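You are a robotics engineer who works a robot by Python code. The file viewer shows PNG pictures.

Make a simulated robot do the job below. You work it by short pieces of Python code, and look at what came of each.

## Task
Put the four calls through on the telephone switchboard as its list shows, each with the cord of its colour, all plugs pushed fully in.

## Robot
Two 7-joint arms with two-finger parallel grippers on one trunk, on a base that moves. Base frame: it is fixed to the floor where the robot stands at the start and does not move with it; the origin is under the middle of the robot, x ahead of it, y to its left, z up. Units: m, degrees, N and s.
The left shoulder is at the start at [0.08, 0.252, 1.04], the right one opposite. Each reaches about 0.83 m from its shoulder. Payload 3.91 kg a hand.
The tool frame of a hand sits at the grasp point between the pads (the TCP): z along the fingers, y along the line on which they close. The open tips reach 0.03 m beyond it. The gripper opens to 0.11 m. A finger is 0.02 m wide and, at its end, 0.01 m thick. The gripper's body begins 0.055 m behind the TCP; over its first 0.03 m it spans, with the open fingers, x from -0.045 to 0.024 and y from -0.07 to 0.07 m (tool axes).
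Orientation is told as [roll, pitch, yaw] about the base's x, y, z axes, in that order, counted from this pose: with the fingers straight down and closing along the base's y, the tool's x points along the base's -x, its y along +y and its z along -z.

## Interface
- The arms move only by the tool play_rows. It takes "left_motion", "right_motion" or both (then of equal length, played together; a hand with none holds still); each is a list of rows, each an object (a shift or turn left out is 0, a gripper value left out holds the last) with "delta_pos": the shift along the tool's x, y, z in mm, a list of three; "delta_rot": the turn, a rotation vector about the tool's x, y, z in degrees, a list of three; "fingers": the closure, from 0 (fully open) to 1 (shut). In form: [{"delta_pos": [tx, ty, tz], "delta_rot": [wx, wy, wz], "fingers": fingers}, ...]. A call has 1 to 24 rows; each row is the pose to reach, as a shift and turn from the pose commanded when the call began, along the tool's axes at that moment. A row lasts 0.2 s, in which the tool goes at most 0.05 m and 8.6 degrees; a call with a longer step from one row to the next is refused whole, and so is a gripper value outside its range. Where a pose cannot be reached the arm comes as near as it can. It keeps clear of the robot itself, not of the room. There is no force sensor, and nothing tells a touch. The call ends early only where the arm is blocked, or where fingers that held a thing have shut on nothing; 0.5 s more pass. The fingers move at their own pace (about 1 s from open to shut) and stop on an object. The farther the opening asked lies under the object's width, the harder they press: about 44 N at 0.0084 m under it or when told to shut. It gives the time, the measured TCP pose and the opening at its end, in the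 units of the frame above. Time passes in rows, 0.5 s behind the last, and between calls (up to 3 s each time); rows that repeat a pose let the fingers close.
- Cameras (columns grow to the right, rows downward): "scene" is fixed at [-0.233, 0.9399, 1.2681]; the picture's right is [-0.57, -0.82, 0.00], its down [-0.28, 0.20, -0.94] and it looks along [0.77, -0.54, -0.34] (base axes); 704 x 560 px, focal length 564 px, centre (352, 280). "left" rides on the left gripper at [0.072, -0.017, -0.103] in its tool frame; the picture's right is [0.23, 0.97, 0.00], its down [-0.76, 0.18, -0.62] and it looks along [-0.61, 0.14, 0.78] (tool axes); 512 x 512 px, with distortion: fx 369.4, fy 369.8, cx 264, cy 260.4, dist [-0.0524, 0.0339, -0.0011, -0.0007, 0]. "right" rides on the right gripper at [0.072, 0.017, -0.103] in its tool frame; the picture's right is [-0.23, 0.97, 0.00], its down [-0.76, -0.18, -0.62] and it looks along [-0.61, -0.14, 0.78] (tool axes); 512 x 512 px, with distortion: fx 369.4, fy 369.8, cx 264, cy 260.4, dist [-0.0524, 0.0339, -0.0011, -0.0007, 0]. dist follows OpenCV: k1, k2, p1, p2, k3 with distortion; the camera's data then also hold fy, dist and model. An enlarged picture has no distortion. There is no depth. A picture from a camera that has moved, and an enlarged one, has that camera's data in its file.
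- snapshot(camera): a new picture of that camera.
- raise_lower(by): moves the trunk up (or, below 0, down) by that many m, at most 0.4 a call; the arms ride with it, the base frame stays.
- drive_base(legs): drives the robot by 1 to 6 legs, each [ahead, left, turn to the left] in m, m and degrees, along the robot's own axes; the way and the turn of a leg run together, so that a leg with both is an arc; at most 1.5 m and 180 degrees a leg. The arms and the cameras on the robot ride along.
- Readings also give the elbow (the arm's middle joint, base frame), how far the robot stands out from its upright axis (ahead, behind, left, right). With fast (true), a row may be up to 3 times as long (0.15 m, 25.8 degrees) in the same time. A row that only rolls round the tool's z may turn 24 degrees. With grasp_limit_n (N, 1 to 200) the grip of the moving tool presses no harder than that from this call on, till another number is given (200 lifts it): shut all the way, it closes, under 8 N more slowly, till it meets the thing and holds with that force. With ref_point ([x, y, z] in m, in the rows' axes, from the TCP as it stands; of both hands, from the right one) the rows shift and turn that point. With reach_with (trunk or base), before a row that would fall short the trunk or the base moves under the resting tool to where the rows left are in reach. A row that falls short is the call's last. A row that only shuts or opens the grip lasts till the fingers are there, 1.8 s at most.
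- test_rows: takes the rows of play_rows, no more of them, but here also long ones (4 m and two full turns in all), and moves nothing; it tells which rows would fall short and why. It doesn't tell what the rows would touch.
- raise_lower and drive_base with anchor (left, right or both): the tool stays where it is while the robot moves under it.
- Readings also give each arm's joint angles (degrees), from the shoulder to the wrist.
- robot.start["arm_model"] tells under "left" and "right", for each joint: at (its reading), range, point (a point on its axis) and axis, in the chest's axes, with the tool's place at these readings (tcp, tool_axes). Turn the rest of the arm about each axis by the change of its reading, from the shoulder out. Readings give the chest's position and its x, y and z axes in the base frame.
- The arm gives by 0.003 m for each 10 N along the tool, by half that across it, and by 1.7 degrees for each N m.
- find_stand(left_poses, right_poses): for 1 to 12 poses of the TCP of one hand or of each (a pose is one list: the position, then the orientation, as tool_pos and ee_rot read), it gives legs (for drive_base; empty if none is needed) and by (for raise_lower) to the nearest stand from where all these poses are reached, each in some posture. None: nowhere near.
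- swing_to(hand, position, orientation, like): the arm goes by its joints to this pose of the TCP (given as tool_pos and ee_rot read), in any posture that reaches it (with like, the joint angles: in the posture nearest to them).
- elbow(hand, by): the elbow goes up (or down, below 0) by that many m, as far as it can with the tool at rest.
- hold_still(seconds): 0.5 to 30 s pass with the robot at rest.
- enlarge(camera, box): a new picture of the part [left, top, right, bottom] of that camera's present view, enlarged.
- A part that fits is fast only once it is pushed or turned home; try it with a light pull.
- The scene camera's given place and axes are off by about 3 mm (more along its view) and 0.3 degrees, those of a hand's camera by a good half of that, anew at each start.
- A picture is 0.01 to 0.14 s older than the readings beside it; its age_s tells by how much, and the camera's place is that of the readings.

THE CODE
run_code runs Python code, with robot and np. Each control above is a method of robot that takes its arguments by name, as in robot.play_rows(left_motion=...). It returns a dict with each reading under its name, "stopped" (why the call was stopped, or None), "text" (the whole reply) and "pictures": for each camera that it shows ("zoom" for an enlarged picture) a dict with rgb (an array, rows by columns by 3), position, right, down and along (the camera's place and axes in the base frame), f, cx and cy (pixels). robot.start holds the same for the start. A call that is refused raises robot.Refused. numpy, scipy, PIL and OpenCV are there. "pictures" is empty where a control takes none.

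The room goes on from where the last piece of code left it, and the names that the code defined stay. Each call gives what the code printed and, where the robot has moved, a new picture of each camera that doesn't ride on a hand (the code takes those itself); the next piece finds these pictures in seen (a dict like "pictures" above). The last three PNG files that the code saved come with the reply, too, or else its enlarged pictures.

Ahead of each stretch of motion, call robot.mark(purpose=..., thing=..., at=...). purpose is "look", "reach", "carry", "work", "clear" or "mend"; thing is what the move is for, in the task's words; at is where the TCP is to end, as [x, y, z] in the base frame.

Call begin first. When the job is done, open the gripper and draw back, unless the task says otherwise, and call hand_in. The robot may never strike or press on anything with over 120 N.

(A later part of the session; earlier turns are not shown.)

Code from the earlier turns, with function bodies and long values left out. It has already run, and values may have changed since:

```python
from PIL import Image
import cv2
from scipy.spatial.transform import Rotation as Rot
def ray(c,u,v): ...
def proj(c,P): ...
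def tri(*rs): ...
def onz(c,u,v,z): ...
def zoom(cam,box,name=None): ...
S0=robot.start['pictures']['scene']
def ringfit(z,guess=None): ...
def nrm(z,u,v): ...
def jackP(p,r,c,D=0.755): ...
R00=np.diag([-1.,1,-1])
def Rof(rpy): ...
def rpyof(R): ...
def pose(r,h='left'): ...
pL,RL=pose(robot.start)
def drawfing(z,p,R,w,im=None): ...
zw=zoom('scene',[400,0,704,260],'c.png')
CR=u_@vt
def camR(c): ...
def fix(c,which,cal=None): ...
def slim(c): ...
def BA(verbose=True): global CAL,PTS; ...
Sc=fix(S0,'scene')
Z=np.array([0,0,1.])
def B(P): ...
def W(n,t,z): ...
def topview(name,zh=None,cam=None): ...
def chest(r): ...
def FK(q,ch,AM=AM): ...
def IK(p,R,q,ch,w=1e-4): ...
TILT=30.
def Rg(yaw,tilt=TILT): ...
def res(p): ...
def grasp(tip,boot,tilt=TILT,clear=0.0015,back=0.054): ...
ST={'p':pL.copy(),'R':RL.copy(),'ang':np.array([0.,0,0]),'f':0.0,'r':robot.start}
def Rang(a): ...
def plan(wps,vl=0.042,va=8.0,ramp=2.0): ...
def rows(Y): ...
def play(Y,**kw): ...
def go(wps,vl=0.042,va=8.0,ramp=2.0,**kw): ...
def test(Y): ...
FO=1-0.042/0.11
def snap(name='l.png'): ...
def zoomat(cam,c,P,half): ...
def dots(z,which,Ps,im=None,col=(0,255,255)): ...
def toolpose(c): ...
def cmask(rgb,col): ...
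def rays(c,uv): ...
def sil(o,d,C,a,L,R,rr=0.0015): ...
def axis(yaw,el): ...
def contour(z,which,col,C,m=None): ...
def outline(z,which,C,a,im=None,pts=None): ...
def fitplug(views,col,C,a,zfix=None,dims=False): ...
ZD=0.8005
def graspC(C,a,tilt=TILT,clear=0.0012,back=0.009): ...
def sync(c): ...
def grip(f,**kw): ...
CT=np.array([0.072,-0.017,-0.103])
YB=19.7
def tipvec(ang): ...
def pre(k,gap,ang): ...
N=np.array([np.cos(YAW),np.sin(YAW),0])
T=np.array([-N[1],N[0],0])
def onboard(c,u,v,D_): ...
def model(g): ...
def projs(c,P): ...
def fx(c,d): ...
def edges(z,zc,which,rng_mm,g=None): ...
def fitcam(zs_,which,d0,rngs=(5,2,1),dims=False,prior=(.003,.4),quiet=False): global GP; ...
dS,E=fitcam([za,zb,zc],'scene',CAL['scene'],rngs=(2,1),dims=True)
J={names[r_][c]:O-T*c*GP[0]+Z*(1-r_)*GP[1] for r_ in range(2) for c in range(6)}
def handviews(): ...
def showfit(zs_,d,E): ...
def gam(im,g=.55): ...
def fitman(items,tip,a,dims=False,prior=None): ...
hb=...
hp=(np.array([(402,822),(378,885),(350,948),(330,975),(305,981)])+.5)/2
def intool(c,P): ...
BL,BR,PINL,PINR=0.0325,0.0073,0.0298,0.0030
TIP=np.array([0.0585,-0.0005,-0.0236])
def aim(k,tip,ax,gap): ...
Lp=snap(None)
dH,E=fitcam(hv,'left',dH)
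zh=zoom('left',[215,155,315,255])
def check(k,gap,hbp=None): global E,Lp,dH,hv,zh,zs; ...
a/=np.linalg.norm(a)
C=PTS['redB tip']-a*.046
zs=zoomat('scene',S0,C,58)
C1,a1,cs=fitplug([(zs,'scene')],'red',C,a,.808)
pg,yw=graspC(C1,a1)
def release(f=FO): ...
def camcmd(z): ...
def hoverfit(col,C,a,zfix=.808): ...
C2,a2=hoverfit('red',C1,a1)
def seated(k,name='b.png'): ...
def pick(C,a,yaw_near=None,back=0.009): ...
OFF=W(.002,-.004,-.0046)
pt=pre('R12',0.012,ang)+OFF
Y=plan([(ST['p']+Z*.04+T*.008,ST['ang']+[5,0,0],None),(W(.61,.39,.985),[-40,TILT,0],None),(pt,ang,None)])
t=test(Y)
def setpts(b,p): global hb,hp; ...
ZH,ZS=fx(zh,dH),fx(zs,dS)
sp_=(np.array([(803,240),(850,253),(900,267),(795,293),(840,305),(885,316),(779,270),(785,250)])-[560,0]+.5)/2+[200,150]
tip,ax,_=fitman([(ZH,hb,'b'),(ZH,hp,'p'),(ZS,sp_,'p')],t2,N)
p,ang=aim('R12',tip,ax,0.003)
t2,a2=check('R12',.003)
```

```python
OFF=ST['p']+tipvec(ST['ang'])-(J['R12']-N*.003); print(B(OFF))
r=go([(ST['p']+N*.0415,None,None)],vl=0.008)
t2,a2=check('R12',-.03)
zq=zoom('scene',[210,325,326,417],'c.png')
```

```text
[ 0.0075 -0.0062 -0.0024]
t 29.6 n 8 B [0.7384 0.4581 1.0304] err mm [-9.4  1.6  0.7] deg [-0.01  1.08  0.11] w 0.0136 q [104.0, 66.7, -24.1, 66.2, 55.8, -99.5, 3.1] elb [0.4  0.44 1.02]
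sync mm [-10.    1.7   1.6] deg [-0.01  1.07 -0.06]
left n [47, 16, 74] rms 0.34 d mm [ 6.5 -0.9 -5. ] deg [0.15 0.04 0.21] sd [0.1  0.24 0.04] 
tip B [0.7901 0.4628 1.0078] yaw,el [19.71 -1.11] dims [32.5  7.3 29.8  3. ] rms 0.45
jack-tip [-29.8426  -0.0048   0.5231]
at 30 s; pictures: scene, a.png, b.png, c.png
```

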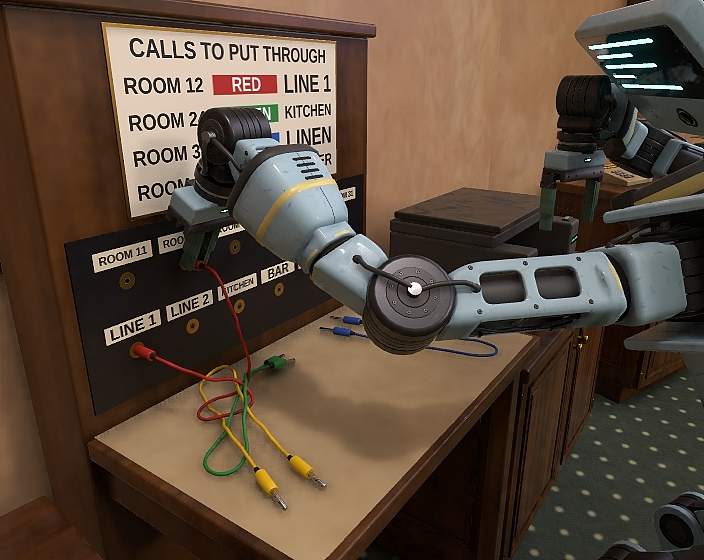

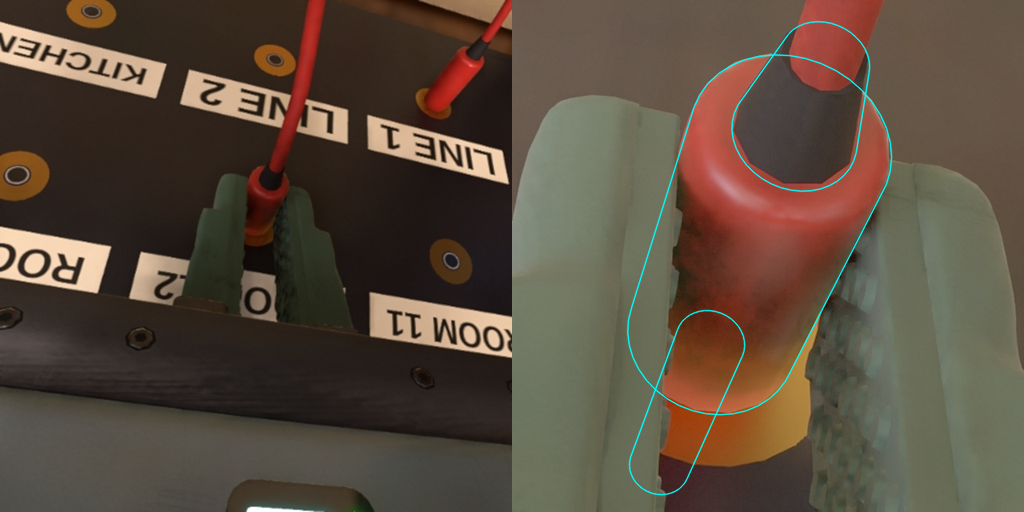

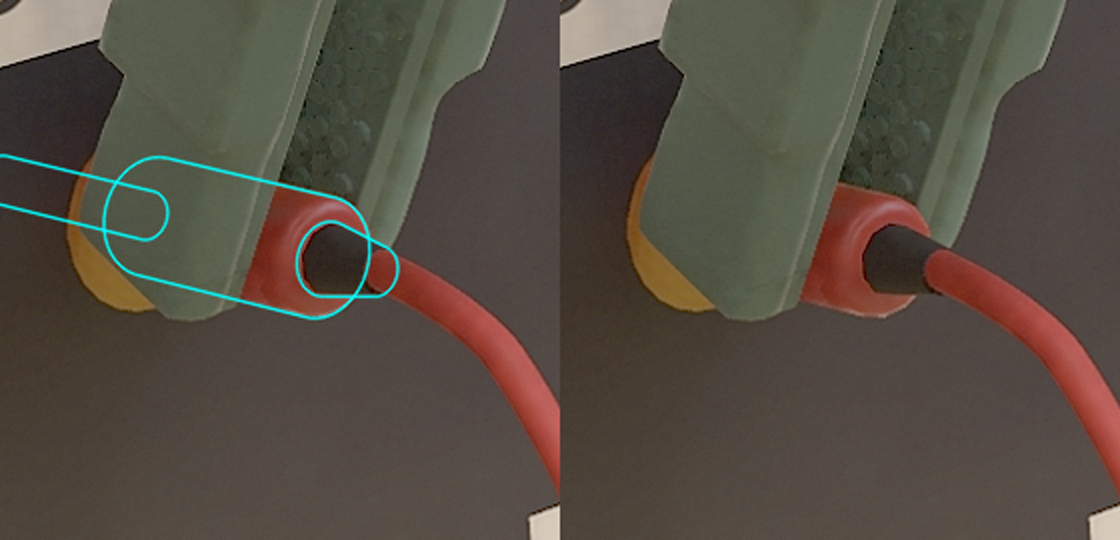

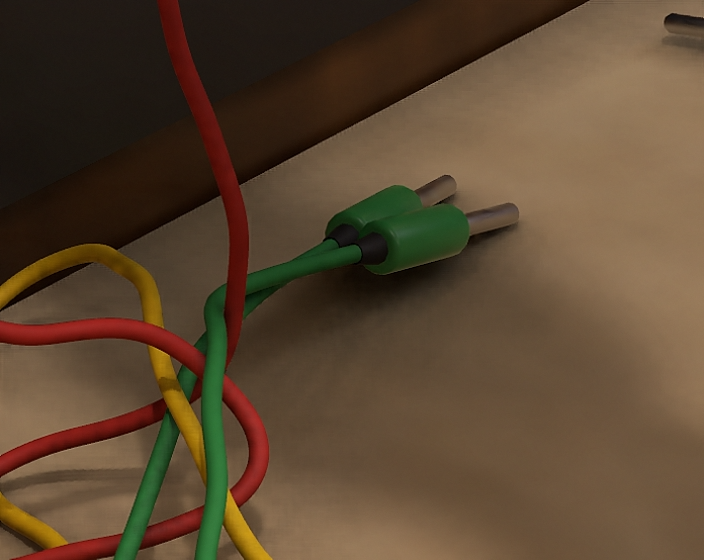

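```python
print(r['text'])
seated('R12','a.png')
zq2=zoom('scene',[180,330,330,490],'b.png')
zc_=fix(zq,'scene')
for nm,(u,v) in {'A tip':(517,211),'A boot':(360,253),'B tip':(454,183),'B boot':(332,243)}.items():
    print(nm,[B(onz(zc_,u,v,z)) for z in (.804,.808,.816,.824)])
print(B(PTS['grnB tip']),B(PTS['grnB boot']))
Rn=robot.snapshot(camera='right')['pictures']['right']; Image.fromarray(Rn['rgb']).save('c.png')
```

```text
time: 29.6
left_tool_pos: [0.5408, 0.6802, 1.0304]
left_ee_rot: [0.0, -28.8, 20.5]
left_grip_width: 0.0136
left_joint angles: [104.0, 66.7, -24.1, 66.2, 55.8, -99.5, 3.1]
left_elbow: [0.226, 0.5496, 1.0159]
right_tool_pos: [0.3585, 0.0639, 1.0455]
right_ee_rot: [0.0, -0.1, -0.1]
right_grip_width: 0.1101
right_joint angles: [136.4, -0.6, -67.8, 98.2, -73.2, 109.3, -75.9]
right_elbow: [0.4019, -0.2233, 1.1263]
left joints allow a turn about the tool's z of: [180.0, -220.0]
trunk travel left (down, up): [-0.302, 0.213]
robot x, y, heading: [-0.0006, -0.0011, 0.0]
stands out: [0.569, 0.317, 0.73, 0.316]
chest position: [0.062, -0.0013, 1.052]
chest axes: [[0.8347, 0.0007, -0.5507], [-0.0005, 1.0, 0.0006], [0.5507, -0.0003, 0.8347]]
A tip [array([0.6898, 0.3107, 0.804 ]), array([0.6847, 0.3163, 0.808 ]), array([0.6745, 0.3276, 0.816 ]), array([0.6642, 0.3389, 0.824 ])]
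A boot [array([0.7092, 0.355 , 0.804 ]), array([0.7039, 0.3602, 0.808 ]), array([0.6933, 0.3708, 0.816 ]), array([0.6827, 0.3813, 0.824 ])]
B tip [array([0.7162, 0.3083, 0.804 ]), array([0.7108, 0.3139, 0.808 ]), array([0.7001, 0.3252, 0.816 ]), array([0.6895, 0.3366, 0.824 ])]
B boot [array([0.7196, 0.3553, 0.804 ]), array([0.7142, 0.3606, 0.808 ]), array([0.7035, 0.3711, 0.816 ]), array([0.6927, 0.3816, 0.824 ])]
[0.7183 0.2969 0.8072] [0.6906 0.3638 0.8095]
at 30 s; pictures: a.png, b.png, c.png
```

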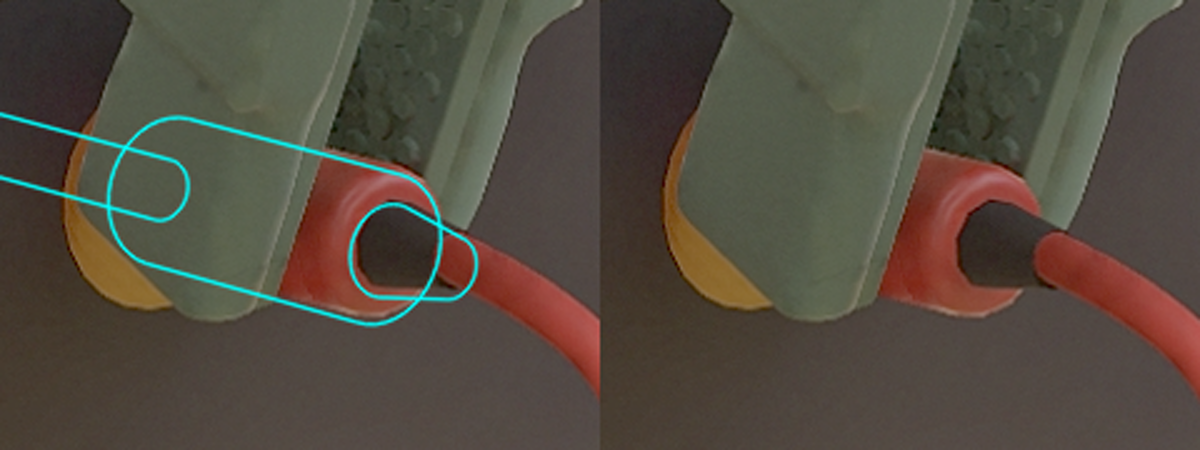

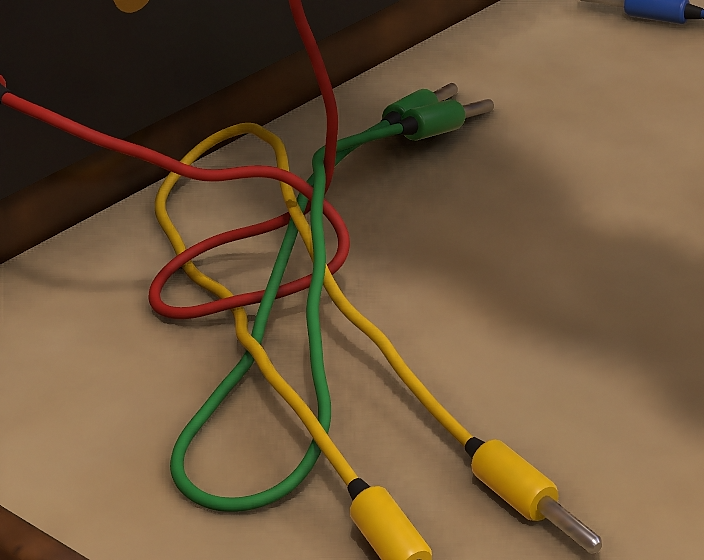

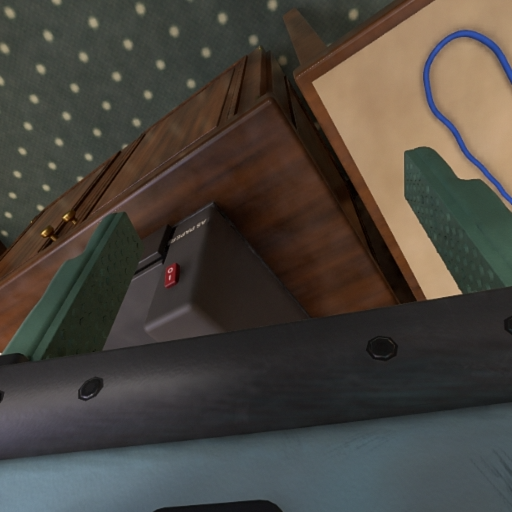

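```python
r=go([(ST['p']-N*.0100,None,None)],vl=0.008)
t2,a2=check('R12',-.03)
zq=zoom('scene',[222,318,338,410])
Image.fromarray(cv2.resize(gam(zq['rgb'],.7)[160:400,180:520],None,fx=3,fy=3,interpolation=cv2.INTER_CUBIC)).save('c.png')
```

```text
t 30.6 n 4 B [0.7382 0.4573 1.0295] err mm [ 0.4  0.9 -0.2] deg [ 0.17 -0.11  0.21] w 0.0136 q [101.6, 68.1, -23.0, 68.8, 57.1, -98.4, 4.6] elb [0.39 0.45 1.02]
sync mm [ 0.7  1.9 -0.6] deg [ 0.06 -0.19  0.13]
left n [47, 17, 74] rms 0.32 d mm [ 6.2  0.1 -6.5] deg [0.23 0.05 0.23] sd [0.1  0.24 0.04] 
tip B [0.79   0.4628 1.0081] yaw,el [19.89  0.07] dims [32.5  7.3 29.8  3. ] rms 0.45
jack-tip [-29.8329  -0.0025   0.2578]
at 31 s; pictures: scene, a.png, b.png, c.png
```

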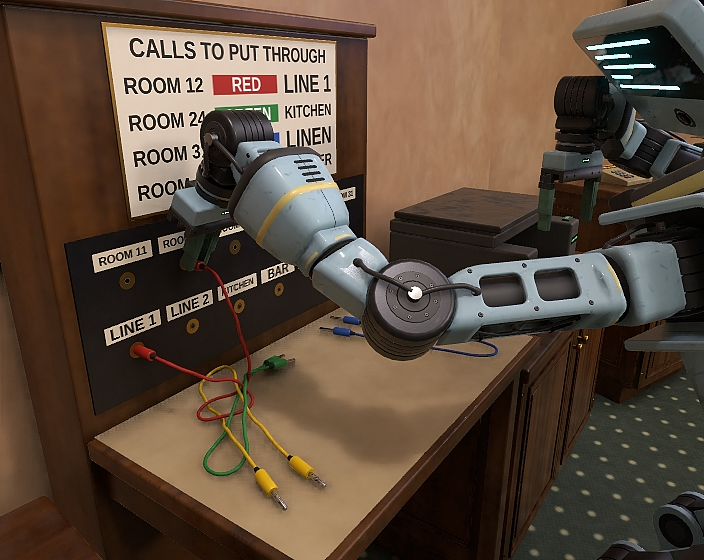

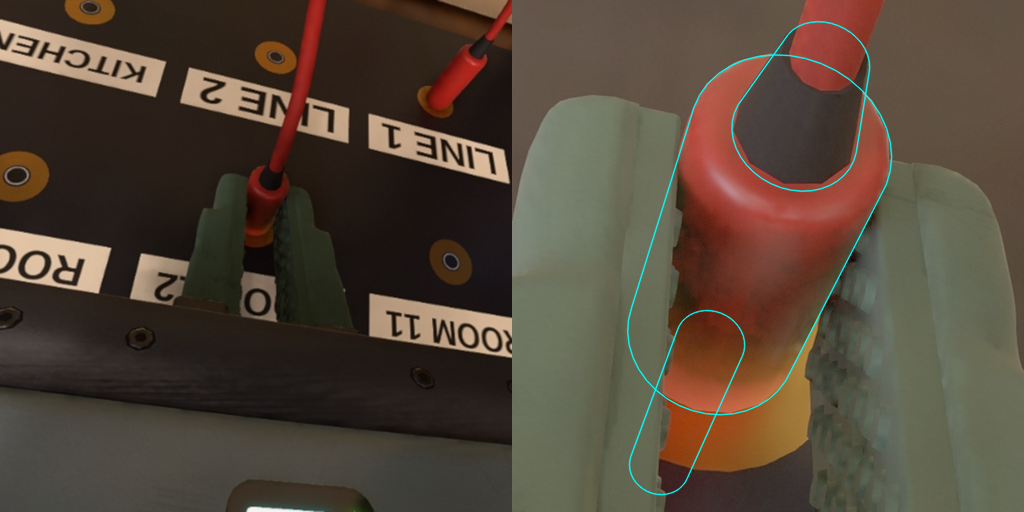

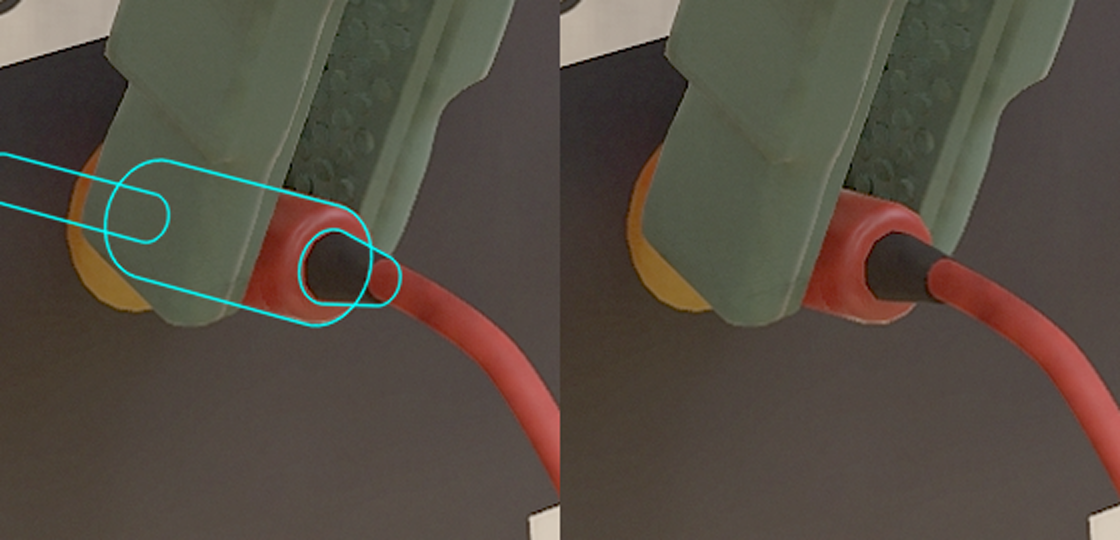

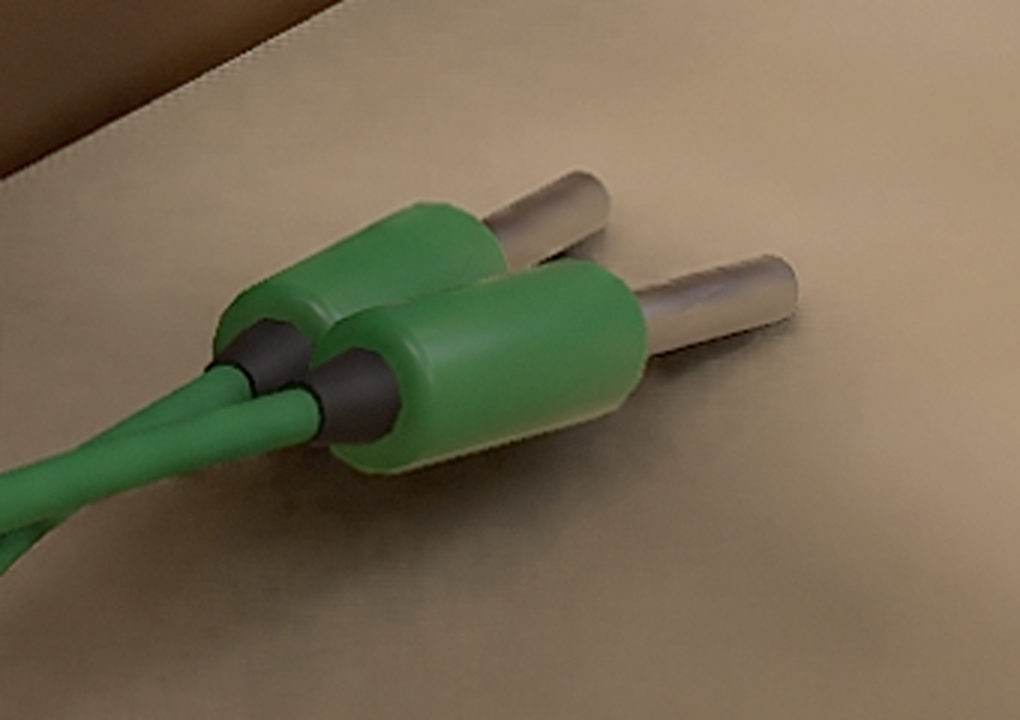

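```python
def cv3(p,o=(180,160)): return (np.array(p)+.5)/3+o
ZQ=fix(zq,'scene')
gA=[(ZQ,cv3([(335,325),(385,305),(480,281),(570,262),(605,268),(638,298),(648,345),(640,385),(615,410),(510,441),(390,473),(355,470),(333,452)]),'b'),(ZQ,cv3([(645,288),(710,270),(772,254),(790,264),(799,290),(790,316),(720,336),(655,354)]),'p')]
gB=[(ZQ,cv3([(215,345),(222,318),(250,290),(330,248),(418,205),(450,204),(480,222),(502,248)]),'b'),(ZQ,cv3([(487,217),(530,194),(578,171),(598,178),(610,202),(604,228),(560,251),(520,270)]),'p')]
pr=lambda t,a:[(t[2]-.8032)/.0005]
tA,aA,_=fitman(gA,W(.69,.311,.804),axis(np.radians(-65),-.3),prior=pr)
tB,aB,_=fitman(gB,W(.716,.308,.804),axis(np.radians(-55),-.3),prior=pr)
for s in (0,.03,.046,.062,.072): print(s,B(tA-aA*s),B(tB-aB*s),np.linalg.norm(tA-aA*s-tB+aB*s))
```

```text
tip B [0.6899 0.3115 0.8038] yaw,el [-67.21 -14.67] dims [32.5     7.3001 29.8     3.    ] rms 1.52
tip B [0.718  0.3082 0.8032] yaw,el [-55.2  -11.71] dims [32.5  7.3 29.8  3. ] rms 0.95
0 [0.6899 0.3115 0.8038] [0.718  0.3082 0.8032] 0.028262925042566264
0.03 [0.6883 0.3405 0.8114] [0.7103 0.3365 0.8093] 0.022417233898944264
0.046 [0.6875 0.3559 0.8154] [0.7062 0.3516 0.8126] 0.01941679724321562
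0.062 [0.6867 0.3714 0.8195] [0.7022 0.3668 0.8158] 0.01655566679571718
0.072 [0.6862 0.381  0.822 ] [0.6996 0.3762 0.8178] 0.014874127958524571
at 31 s; pictures: none, as the robot has not moved
```

```python
import itertools
def box(x,y,z): return np.array(list(itertools.product(x,y,z)),float)
def cylz(r,z,c=(0,0)): return np.array([(c[0]+r*np.cos(t),c[1]+r*np.sin(t),h) for t in np.linspace(0,6.28,24) for h in z])
def parts(w):
    return {'rail':box((-.02,.02),(-.061,.061),(-.082,-.06)),'house':box((-.021,.021),(-.061,.061),(-.112,-.082)),
     'f+':box((-.01,.01),(w/2,w/2+.01),(-.06,.03)),'f-':box((-.01,.01),(-w/2,-w/2-.01),(-.06,.03)),
     'j7':cylz(.036,(-.235,-.112)),'cam':CT+box((-.021,.021),(-.021,.021),(-.025,0))@CR.T}
def drawhand(z,p,R,w):
    im=gam(z['rgb'],.7); zc=fix(z,'scene')
    for k,v in parts(w).items():
        q=projs(zc,p+v@R.T); cv2.polylines(im,[cv2.convexHull(q.round().astype(np.int32))],True,(0,255,255),1)
    return im
zn=zoom('scene',[140,90,380,290])
Image.fromarray(drawhand(zn,ST['p'],ST['R'],.0136)).save('a.png')
Image.fromarray(drawhand(zw,pL,RL,.11)).save('b.png')
Lc=fix(Lp,'left')
def cordpt(cs,uv,ch,poly):
    o,d=ray(cs,*uv); poly=np.array(poly,float); pp=np.vstack([np.linspace(poly[i],poly[i+1],30) for i in range(len(poly)-1)])
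    best=min(((np.min(np.linalg.norm(pp-proj(ch,o+d*s),axis=1)),s) for s in np.arange(.6,1.3,.001) if (o+d*s-ch['position'])@ch['along']>.05))
    return B(o+d*best[1]),best[0]
for uv in [(215,272),(224,290),(234,313),(240,335),(248,355)]: print(cordpt(Sc,uv,Lc,[(276,168),(290,120),(305,70),(315,0),(330,-120)]))
```

```text
(array([0.7044, 0.4571, 1.0033]), np.float64(0.3349431282990911))
(array([0.6888, 0.4568, 0.9791]), np.float64(1.5627608248373388))
(array([0.6754, 0.4534, 0.9454]), np.float64(11.033173562320885))
(array([0.6853, 0.4363, 0.901 ]), np.float64(85.06954693029196))
(array([0.699 , 0.4105, 0.8524]), np.float64(153.06130925072782))
at 31 s; pictures: a.png, b.png
```

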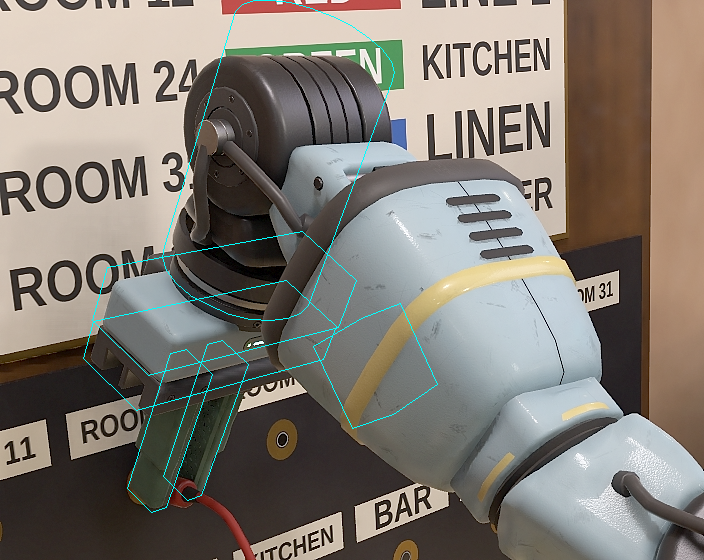

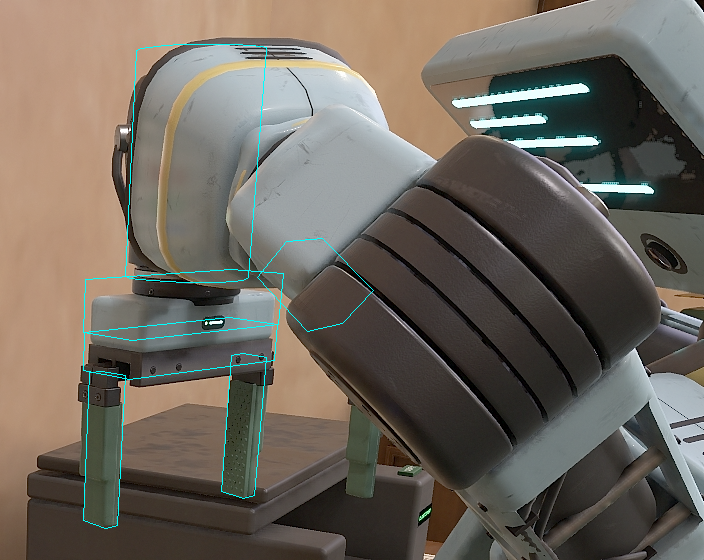

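```python
def angof(R,near=None):
    y,ro,p=Rot.from_matrix(R@R00).as_euler('ZXY',degrees=True); y+=360*np.round(((ST['ang'][0] if near is None else near)-y)/360); return np.array([y,-p,ro])
def graspG(C,a,roll,tilt=TILT,depth=0.0063,back=0.009,dyaw=0):
    yaw=np.degrees(np.arctan2(a[1],a[0]))+dyaw; el=np.degrees(np.arcsin(a[2]))
    Rp=Rot.from_euler('ZYX',[yaw,-el,roll],degrees=True).as_matrix(); R=Rp@Rg(0,tilt)
    low=C+Rp@np.array([-back,0,-depth]); return low-R@np.array([.01,0,.03]),angof(R)
def boxes(w):
    I=np.eye(3)
    return {'body':(np.array([0,0,-.079]),np.array([.02,.059,.024]),I),'f+':(np.array([0,w/2+.005,-.013]),np.array([.01,.005,.043]),I),'f-':(np.array([0,-w/2-.005,-.013]),np.array([.01,.005,.043]),I),
      'j7':(np.array([0,0,-.165]),np.array([.04,.04,.062]),I),'cam':(CT+CR@np.array([0,0,-.012]),np.array([.022,.022,.014]),CR),'brk':(np.array([.055,-.013,-.12]),np.array([.03,.018,.015]),I)}
def bdist(P,p,R,b):
    q=np.abs(((P-p)@R-b[0])@b[2])-b[1]; return np.linalg.norm(np.maximum(q,0),axis=1)+np.minimum(q.max(1),0)
def line(pts,n=12):
    pts=np.array([W(*p) for p in pts]); return np.vstack([np.linspace(pts[i],pts[i+1],n) for i in range(len(pts)-1)])
def clear(Y,obs):
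    out={}
    for i,y in enumerate(Y):
        p,R=y[:3],Rang(y[3:6]); bx=boxes(max(.014,.11*(1-y[6])))
        for k,b in list(bx.items())+[('spec',(np.array([-.0105,0,-.07]),np.array([.0345,.07,.015]),np.eye(3)))]:
            V=p+(b[0]+(box((-1,1),(-1,1),(-1,1))*b[1])@b[2].T)@R.T
            c=[('wall',.765-(V@N).max()),('desk',V[:,2].min()-ZD)]+([] if k=='spec' else [(n,bdist(P,p,R,b).min()-rad) for n,(P,rad) in obs.items()])
            for n,d in c:
                if n not in out or d<out[n][0]: out[n]=(round(float(d),4),k,i)
    print(len(Y),out)
red=line([(.765,.457,1.007),(.72,.457,1.007),(.704,.457,1.003),(.689,.457,.979),(.672,.456,.947),(.665,.45,.91),(.66,.445,.88),(.665,.437,.84)])
CA=tA-aA*.046; CB=tB-aB*.046
obs={'red':(red,.0025),'B':(np.linspace(CB-aB*.012,CB+aB*.012,9),.0075),'A':(np.linspace(CA-aA*.012,CA+aA*.012,9),.0075)}
FN=1-.026/.11
pg,ag=graspG(CA,aA,30,dyaw=5,depth=.006); print(B(pg),ag)
ph=pg-Rang(ag)[:,2]*.04
ST['f']=FO
Y=plan([(ST['p']-N*.03+Z*.03,None,None),(W(.645,.41,1.02),[-15,24,14],None),(ph,ag,FN)]); ST['f']=1.
clear(Y,obs); t=test(Y)
clear([np.r_[pg,ag,1-.018/.11]],obs)
```

```text
[0.6738 0.3634 0.8402] [-70.5251  13.1818  28.9275]
15 {'wall': (0.012, 'f-', 0), 'desk': (0.0351, 'f-', 14), 'red': (0.0184, 'f-', 0), 'B': (0.0379, 'f+', 14), 'A': (0.0284, 'f+', 14)}
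every row is in reach
1 {'wall': (0.053, 'spec', 0), 'desk': (0.003, 'f-', 0), 'red': (0.0258, 'cam', 0), 'B': (-0.0021, 'f+', 0), 'A': (0.0006, 'f+', 0)}
at 31 s; pictures: scene
```

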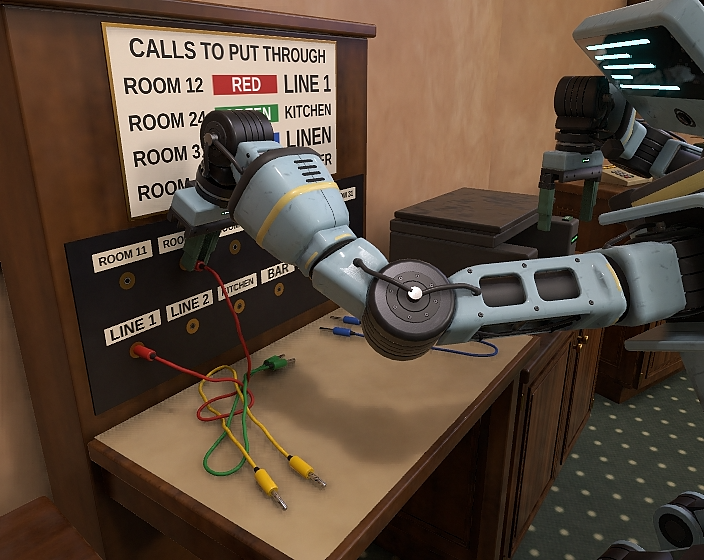

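```python
robot.mark(purpose='clear',thing='red plug in ROOM 12',at=(ST['p']-N*.03+Z*.03).tolist())
release()
robot.mark(purpose='reach',thing='first plug of the green cord',at=pg.tolist())
r=play(Y)
Lh=snap(None); sync(Lh)
zg1=camcmd(zoomat('left',camcmd(Lh),(CA+CB)/2+aA*.008,80))
im=outline(zg1,'left',CA,aA,gam(zg1['rgb'],.7)); im=outline(zg1,'left',CB,aB,im)
Image.fromarray(np.hstack([Lh['rgb'],im])).save('a.png')
Image.fromarray(cv2.resize(gam(zg1['rgb'],.7),None,fx=2,fy=2,interpolation=cv2.INTER_CUBIC)).save('b.png')
seated('R12','c.png');
```

```text
t 31.4 n 1 B [0.7372 0.4576 1.0297] err mm [-0.6  1.1  0. ] deg [ 0.18 -0.22 -0.29] w 0.0425 q [101.5, 68.2, -22.9, 68.9, 57.4, -98.4, 4.2] elb [0.39 0.45 1.01]
t 34.9 n 15 B [0.6551 0.3726 0.8749] err mm [ 0.1 -0.1  0.6] deg [ 0.21 -0.04 -0.01] w 0.0263 q [73.2, 97.2, -45.4, 101.1, 94.3, -52.1, -68.0] elb [0.27 0.52 1.07]
sync mm [-3.   1.7 -0.8] deg [0.31 0.09 0.  ]
at 35 s; pictures: scene, a.png, b.png, c.png
```

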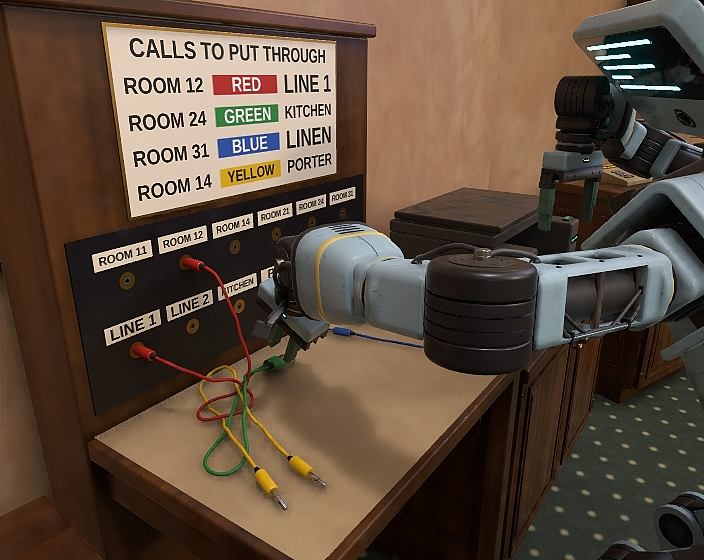

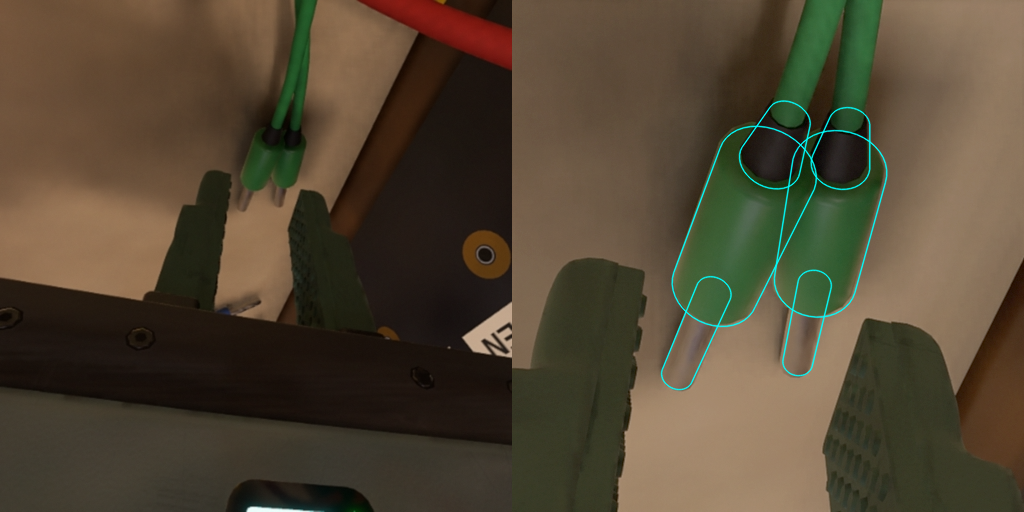

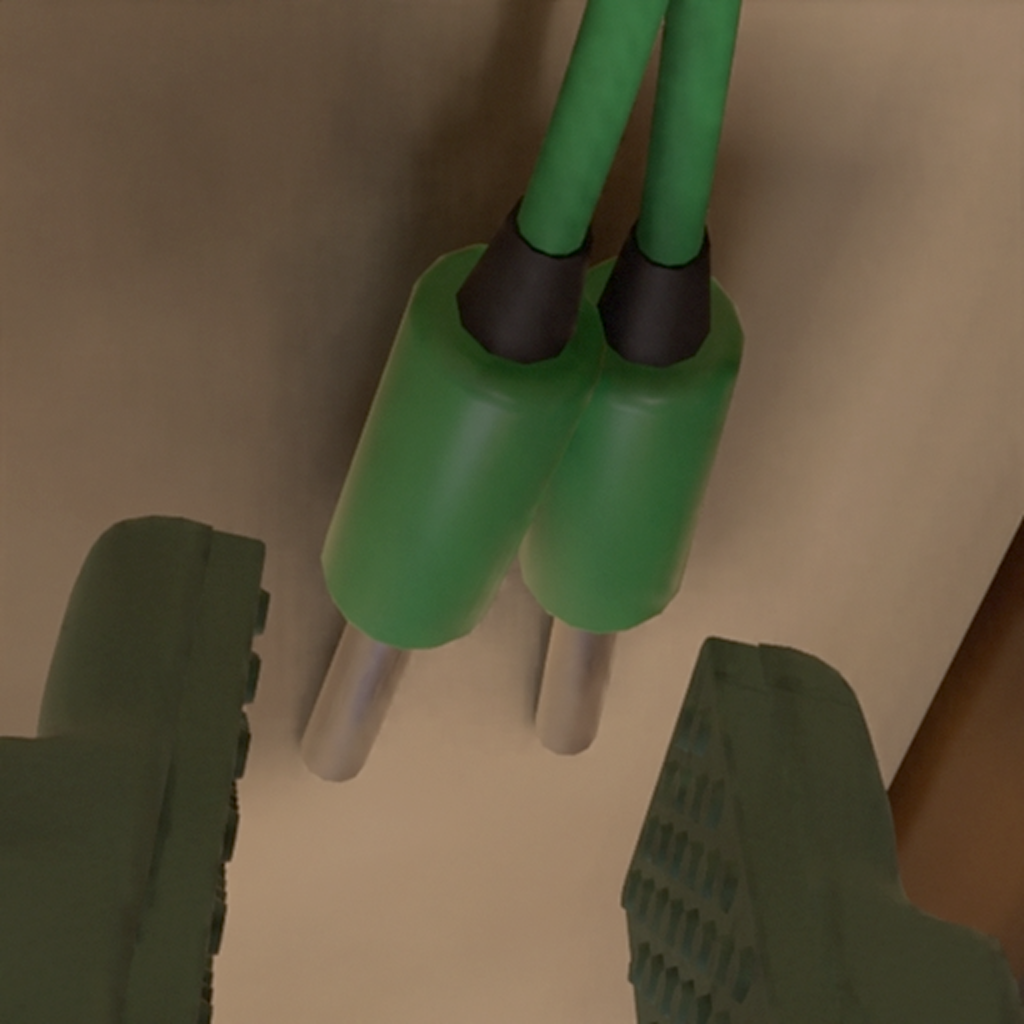

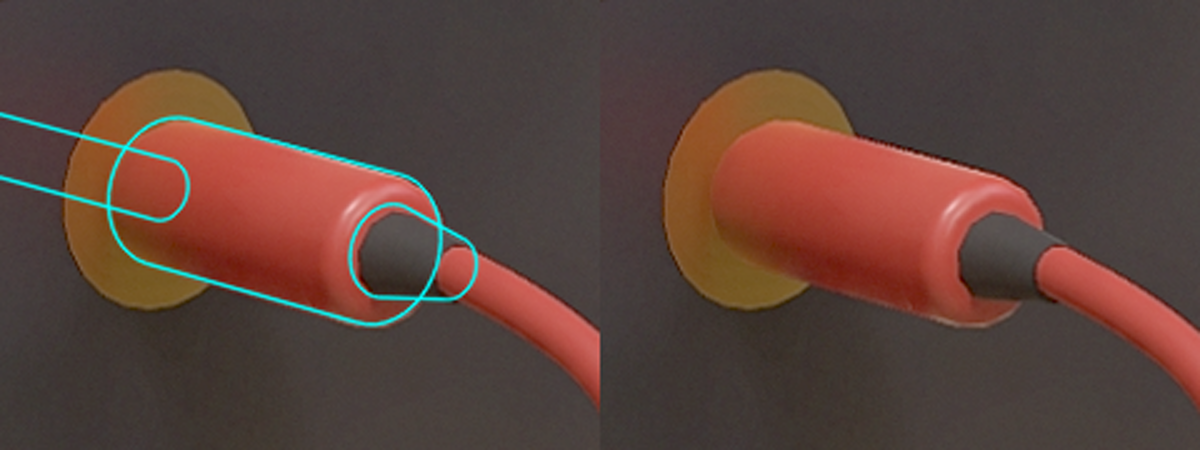

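```python
ZG=fix(zg1,'left'); h2=lambda p:(np.array(p)+.5)/2
hA=[(ZG,h2([(480,246),(442,256),(413,290),(370,420),(323,560),(330,597),(372,638),(420,649),(465,636),(490,603),(520,546)]),'b'),(ZG,h2([(345,630),(322,695),(302,750),(318,773),(342,780),(362,768),(385,712),(408,656)]),'p')]
hB=[(ZG,h2([(715,282),(735,305),(744,345),(712,470),(680,588),(660,613),(612,632),(560,621),(525,585)]),'b'),(ZG,h2([(553,625),(545,675),(536,728),(548,749),(570,754),(592,742),(604,690),(615,638)]),'p')]
tA,aA,_=fitman(gA+hA,tA,aA,prior=pr); tB,aB,_=fitman(gB+hB,tB,aB,prior=pr)
CA=tA-aA*.046; CB=tB-aB*.046
obs={'red':(red,.0025),'B':(np.linspace(CB-aB*.012,CB+aB*.012,9),.0075),'A':(np.linspace(CA-aA*.012,CA+aA*.012,9),.0075)}
pg,ag=graspG(CA,aA,30,dyaw=3,depth=.006,back=.008); pg=pg-Rang(ag)[:,1]*.001; print(B(pg),ag)
Y=plan([(pg-Rang(ag)[:,2]*.02,ag,1-.022/.11),(pg,ag,None)],vl=0.015); clear(Y,obs)
r=play(Y)
Lh=snap(None); sync(Lh); z0=zoom('left',[215,155,315,255])
zq3=zoom('scene',[222,318,338,410],'b.png')
Image.fromarray(np.hstack([Lh['rgb'],gam(z0['rgb'])])).save('a.png')
```

```text
tip B [0.6901 0.3118 0.804 ] yaw,el [-66.78 -14.48] dims [32.5     7.3001 29.8     3.    ] rms 1.65
tip B [0.7163 0.3096 0.8044] yaw,el [-55.26 -11.68] dims [32.5  7.3 29.8  3. ] rms 1.08
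[0.6731 0.3633 0.8396] [-71.9925  13.392   28.9542]
5 {'wall': (0.0528, 'spec', 4), 'desk': (0.0013, 'f-', 4), 'red': (0.0244, 'cam', 4), 'B': (-0.0047, 'f+', 4), 'A': (0.0019, 'f+', 3)}
t 36.2 n 5 B [0.6728 0.3636 0.8402] err mm [-0.2  0.3  0.6] deg [ 0.39 -0.03  0.16] w 0.0226 q [71.7, 91.3, -45.7, 97.1, 90.8, -50.9, -69.5] elb [0.3  0.52 1.04]
sync mm [-0.2  1.8 -1.4] deg [0.54 0.06 0.2 ]
at 36 s; pictures: scene, b.png, a.png
```

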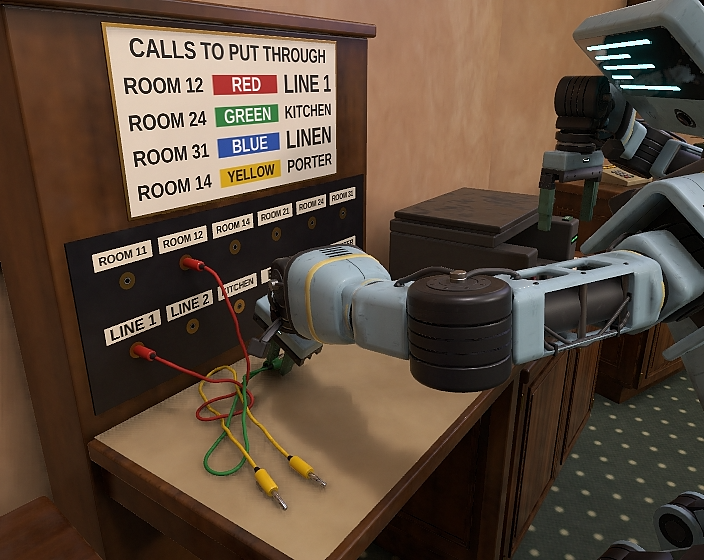

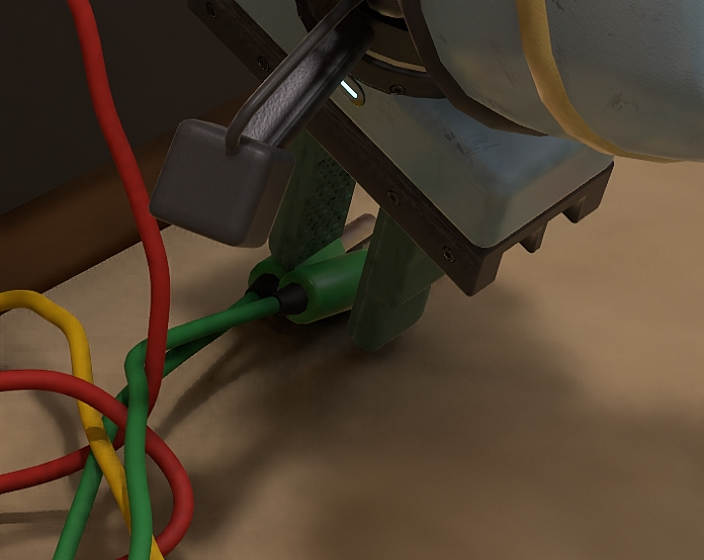

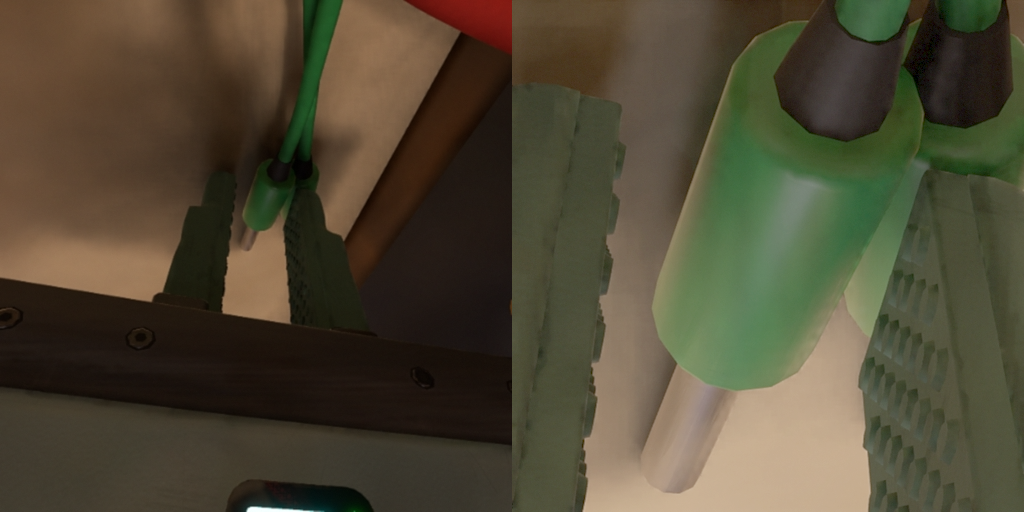

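```python
p2=ST['p']+ST['R'][:,2]*.001
r=play([np.r_[p2,ST['ang'],1-.018/.11],np.r_[p2,ST['ang'],1]])
Lh=snap(None); sync(Lh); z0=zoom('left',[215,155,315,255])
zq3=zoom('scene',[222,318,338,410],'b.png')
Image.fromarray(cv2.resize(gam(z0['rgb']),None,fx=2,fy=2,interpolation=cv2.INTER_CUBIC)).save('a.png')
```

```text
t 36.9 n 2 B [0.6728 0.3639 0.8399] err mm [-0.8  0.9  1.2] deg [-0.07 -0.46  0.26] w 0.0132 q [71.5, 91.6, -46.0, 97.2, 91.4, -49.8, -69.7] elb [0.3  0.52 1.04]
sync mm [-1.9  1.6 -0. ] deg [-0.06 -0.34  0.21]
at 37 s; pictures: scene, b.png, a.png
```

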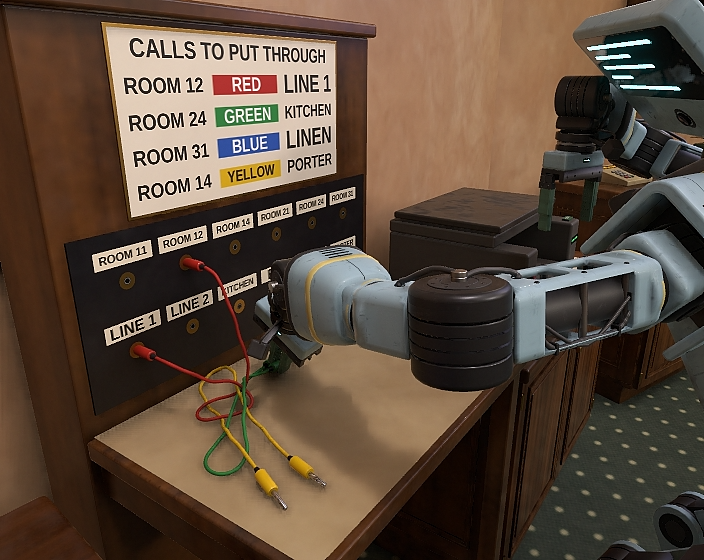

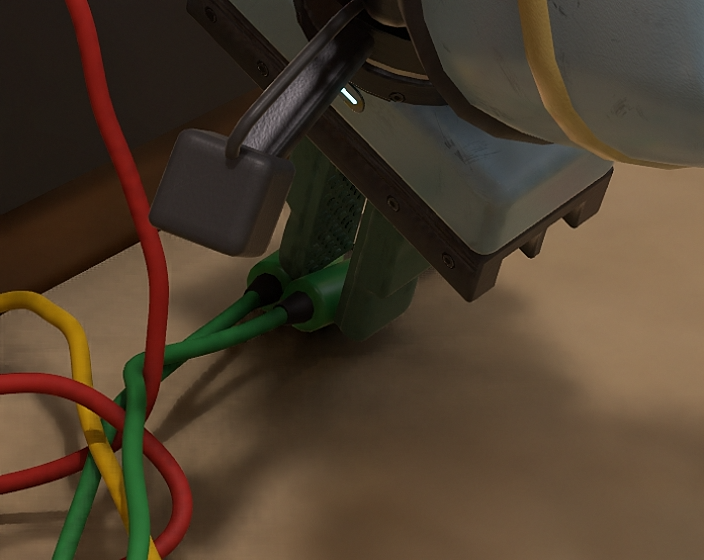

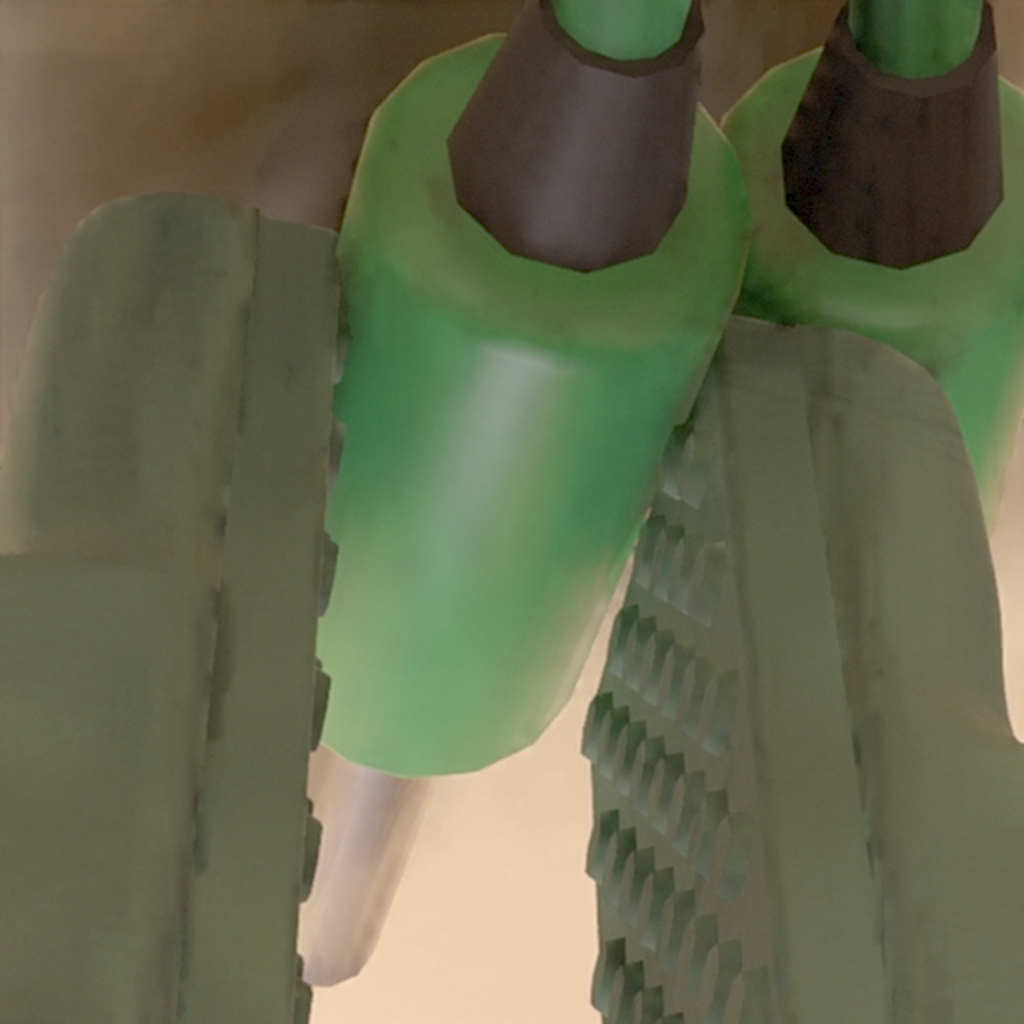

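```python
def inhand(z):
    c=dict(z); c['position']=Rg(0)@CT; c['right'],c['down'],c['along']=(Rg(0)@CR).T; c=fix(c,'left')
    t,a,_=fitman([(c,hb,'b'),(c,hp,'p')],TIP.copy(),np.array([1.,0,0])); low=Rg(0)@np.array([.01,0,.03])
    print('in hand tip',t,'depth of corner under axis',(t+a*(low[0]-t[0])/a[0])[2]-low[2]); return t,a
inhand(zh)
setpts([(495,34),(425,62),(372,116),(352,185),(705,110),(738,155),(750,225),(738,300),(690,415),(635,545),(572,695),(535,743),(475,771),(412,777),(360,765),(325,745)],[(431,785),(405,865),(378,945),(360,975),(330,986),(308,983)])
th,ah=inhand(z0)
```

```text
tip B [ 0.0556 -0.0205 -0.0233] yaw,el [-0.6   0.16] dims [32.5  7.3 29.8  3. ] rms 0.45
in hand tip [ 0.0593 -0.0006 -0.0233] depth of corner under axis 0.00752828319902487
tip B [ 0.0571 -0.0196 -0.0242] yaw,el [0.92 3.64] dims [32.5  7.3 29.8  3. ] rms 0.65
in hand tip [ 0.0604  0.0008 -0.0242] depth of corner under axis 0.003329508095801601
at 37 s; pictures: none, as the robot has not moved
```

```python
TIP0=np.array([0.0585,-0.0005,-0.0236])
TIP=th+[-.0008,0,0]
ang=np.array([YB+.3-.9,TILT-3.6,0])
pt=pre('KITCHEN',0.012,ang)+OFF
Y=plan([(ST['p']-ST['R'][:,2]*.025,ST['ang']+[3,1,-1],None),(W(.665,.36,.912),[-18,22,11],None),(pt,ang,None)],va=7); clear(Y,{'red':(red,.0025)}); t=test(Y)
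assert 'every row' in t['text']
robot.mark(purpose='carry',thing='green plug to KITCHEN',at=pt.tolist())
r=play(Y)
t2,a2=check('KITCHEN',.012)
Image.fromarray(cv2.resize(gam(zh['rgb']),None,fx=2,fy=2,interpolation=cv2.INTER_CUBIC)).save('c.png')
```

```text
16 {'wall': (0.0447, 'f+', 15), 'desk': (0.0138, 'f-', 0), 'red': (0.026, 'j7', 0)}
every row is in reach
t 40.6 n 16 B [0.6957 0.3589 0.9311] err mm [-2.1  0.2 -0. ] deg [ 0.44 -0.21 -0.08] w 0.0133 q [86.3, 78.5, -35.6, 94.6, 70.6, -85.2, 29.0] elb [0.35 0.49 1.01]
sync mm [-1.7  1.1  0.8] deg [ 0.32 -0.09 -0.23]
left n [70, 28, 79] rms 0.28 d mm [ 9.1  0.9 -5.9] deg [ 0.18 -0.09  0.28] sd [0.18 0.35 0.03] 
tip B [0.7479 0.3669 0.9071] yaw,el [19.62  0.04] dims [32.5  7.3 29.8  3. ] rms 0.65
jack-tip [12.3249 -1.8836 -1.5315]
at 41 s; pictures: scene, a.png, b.png, c.png
```

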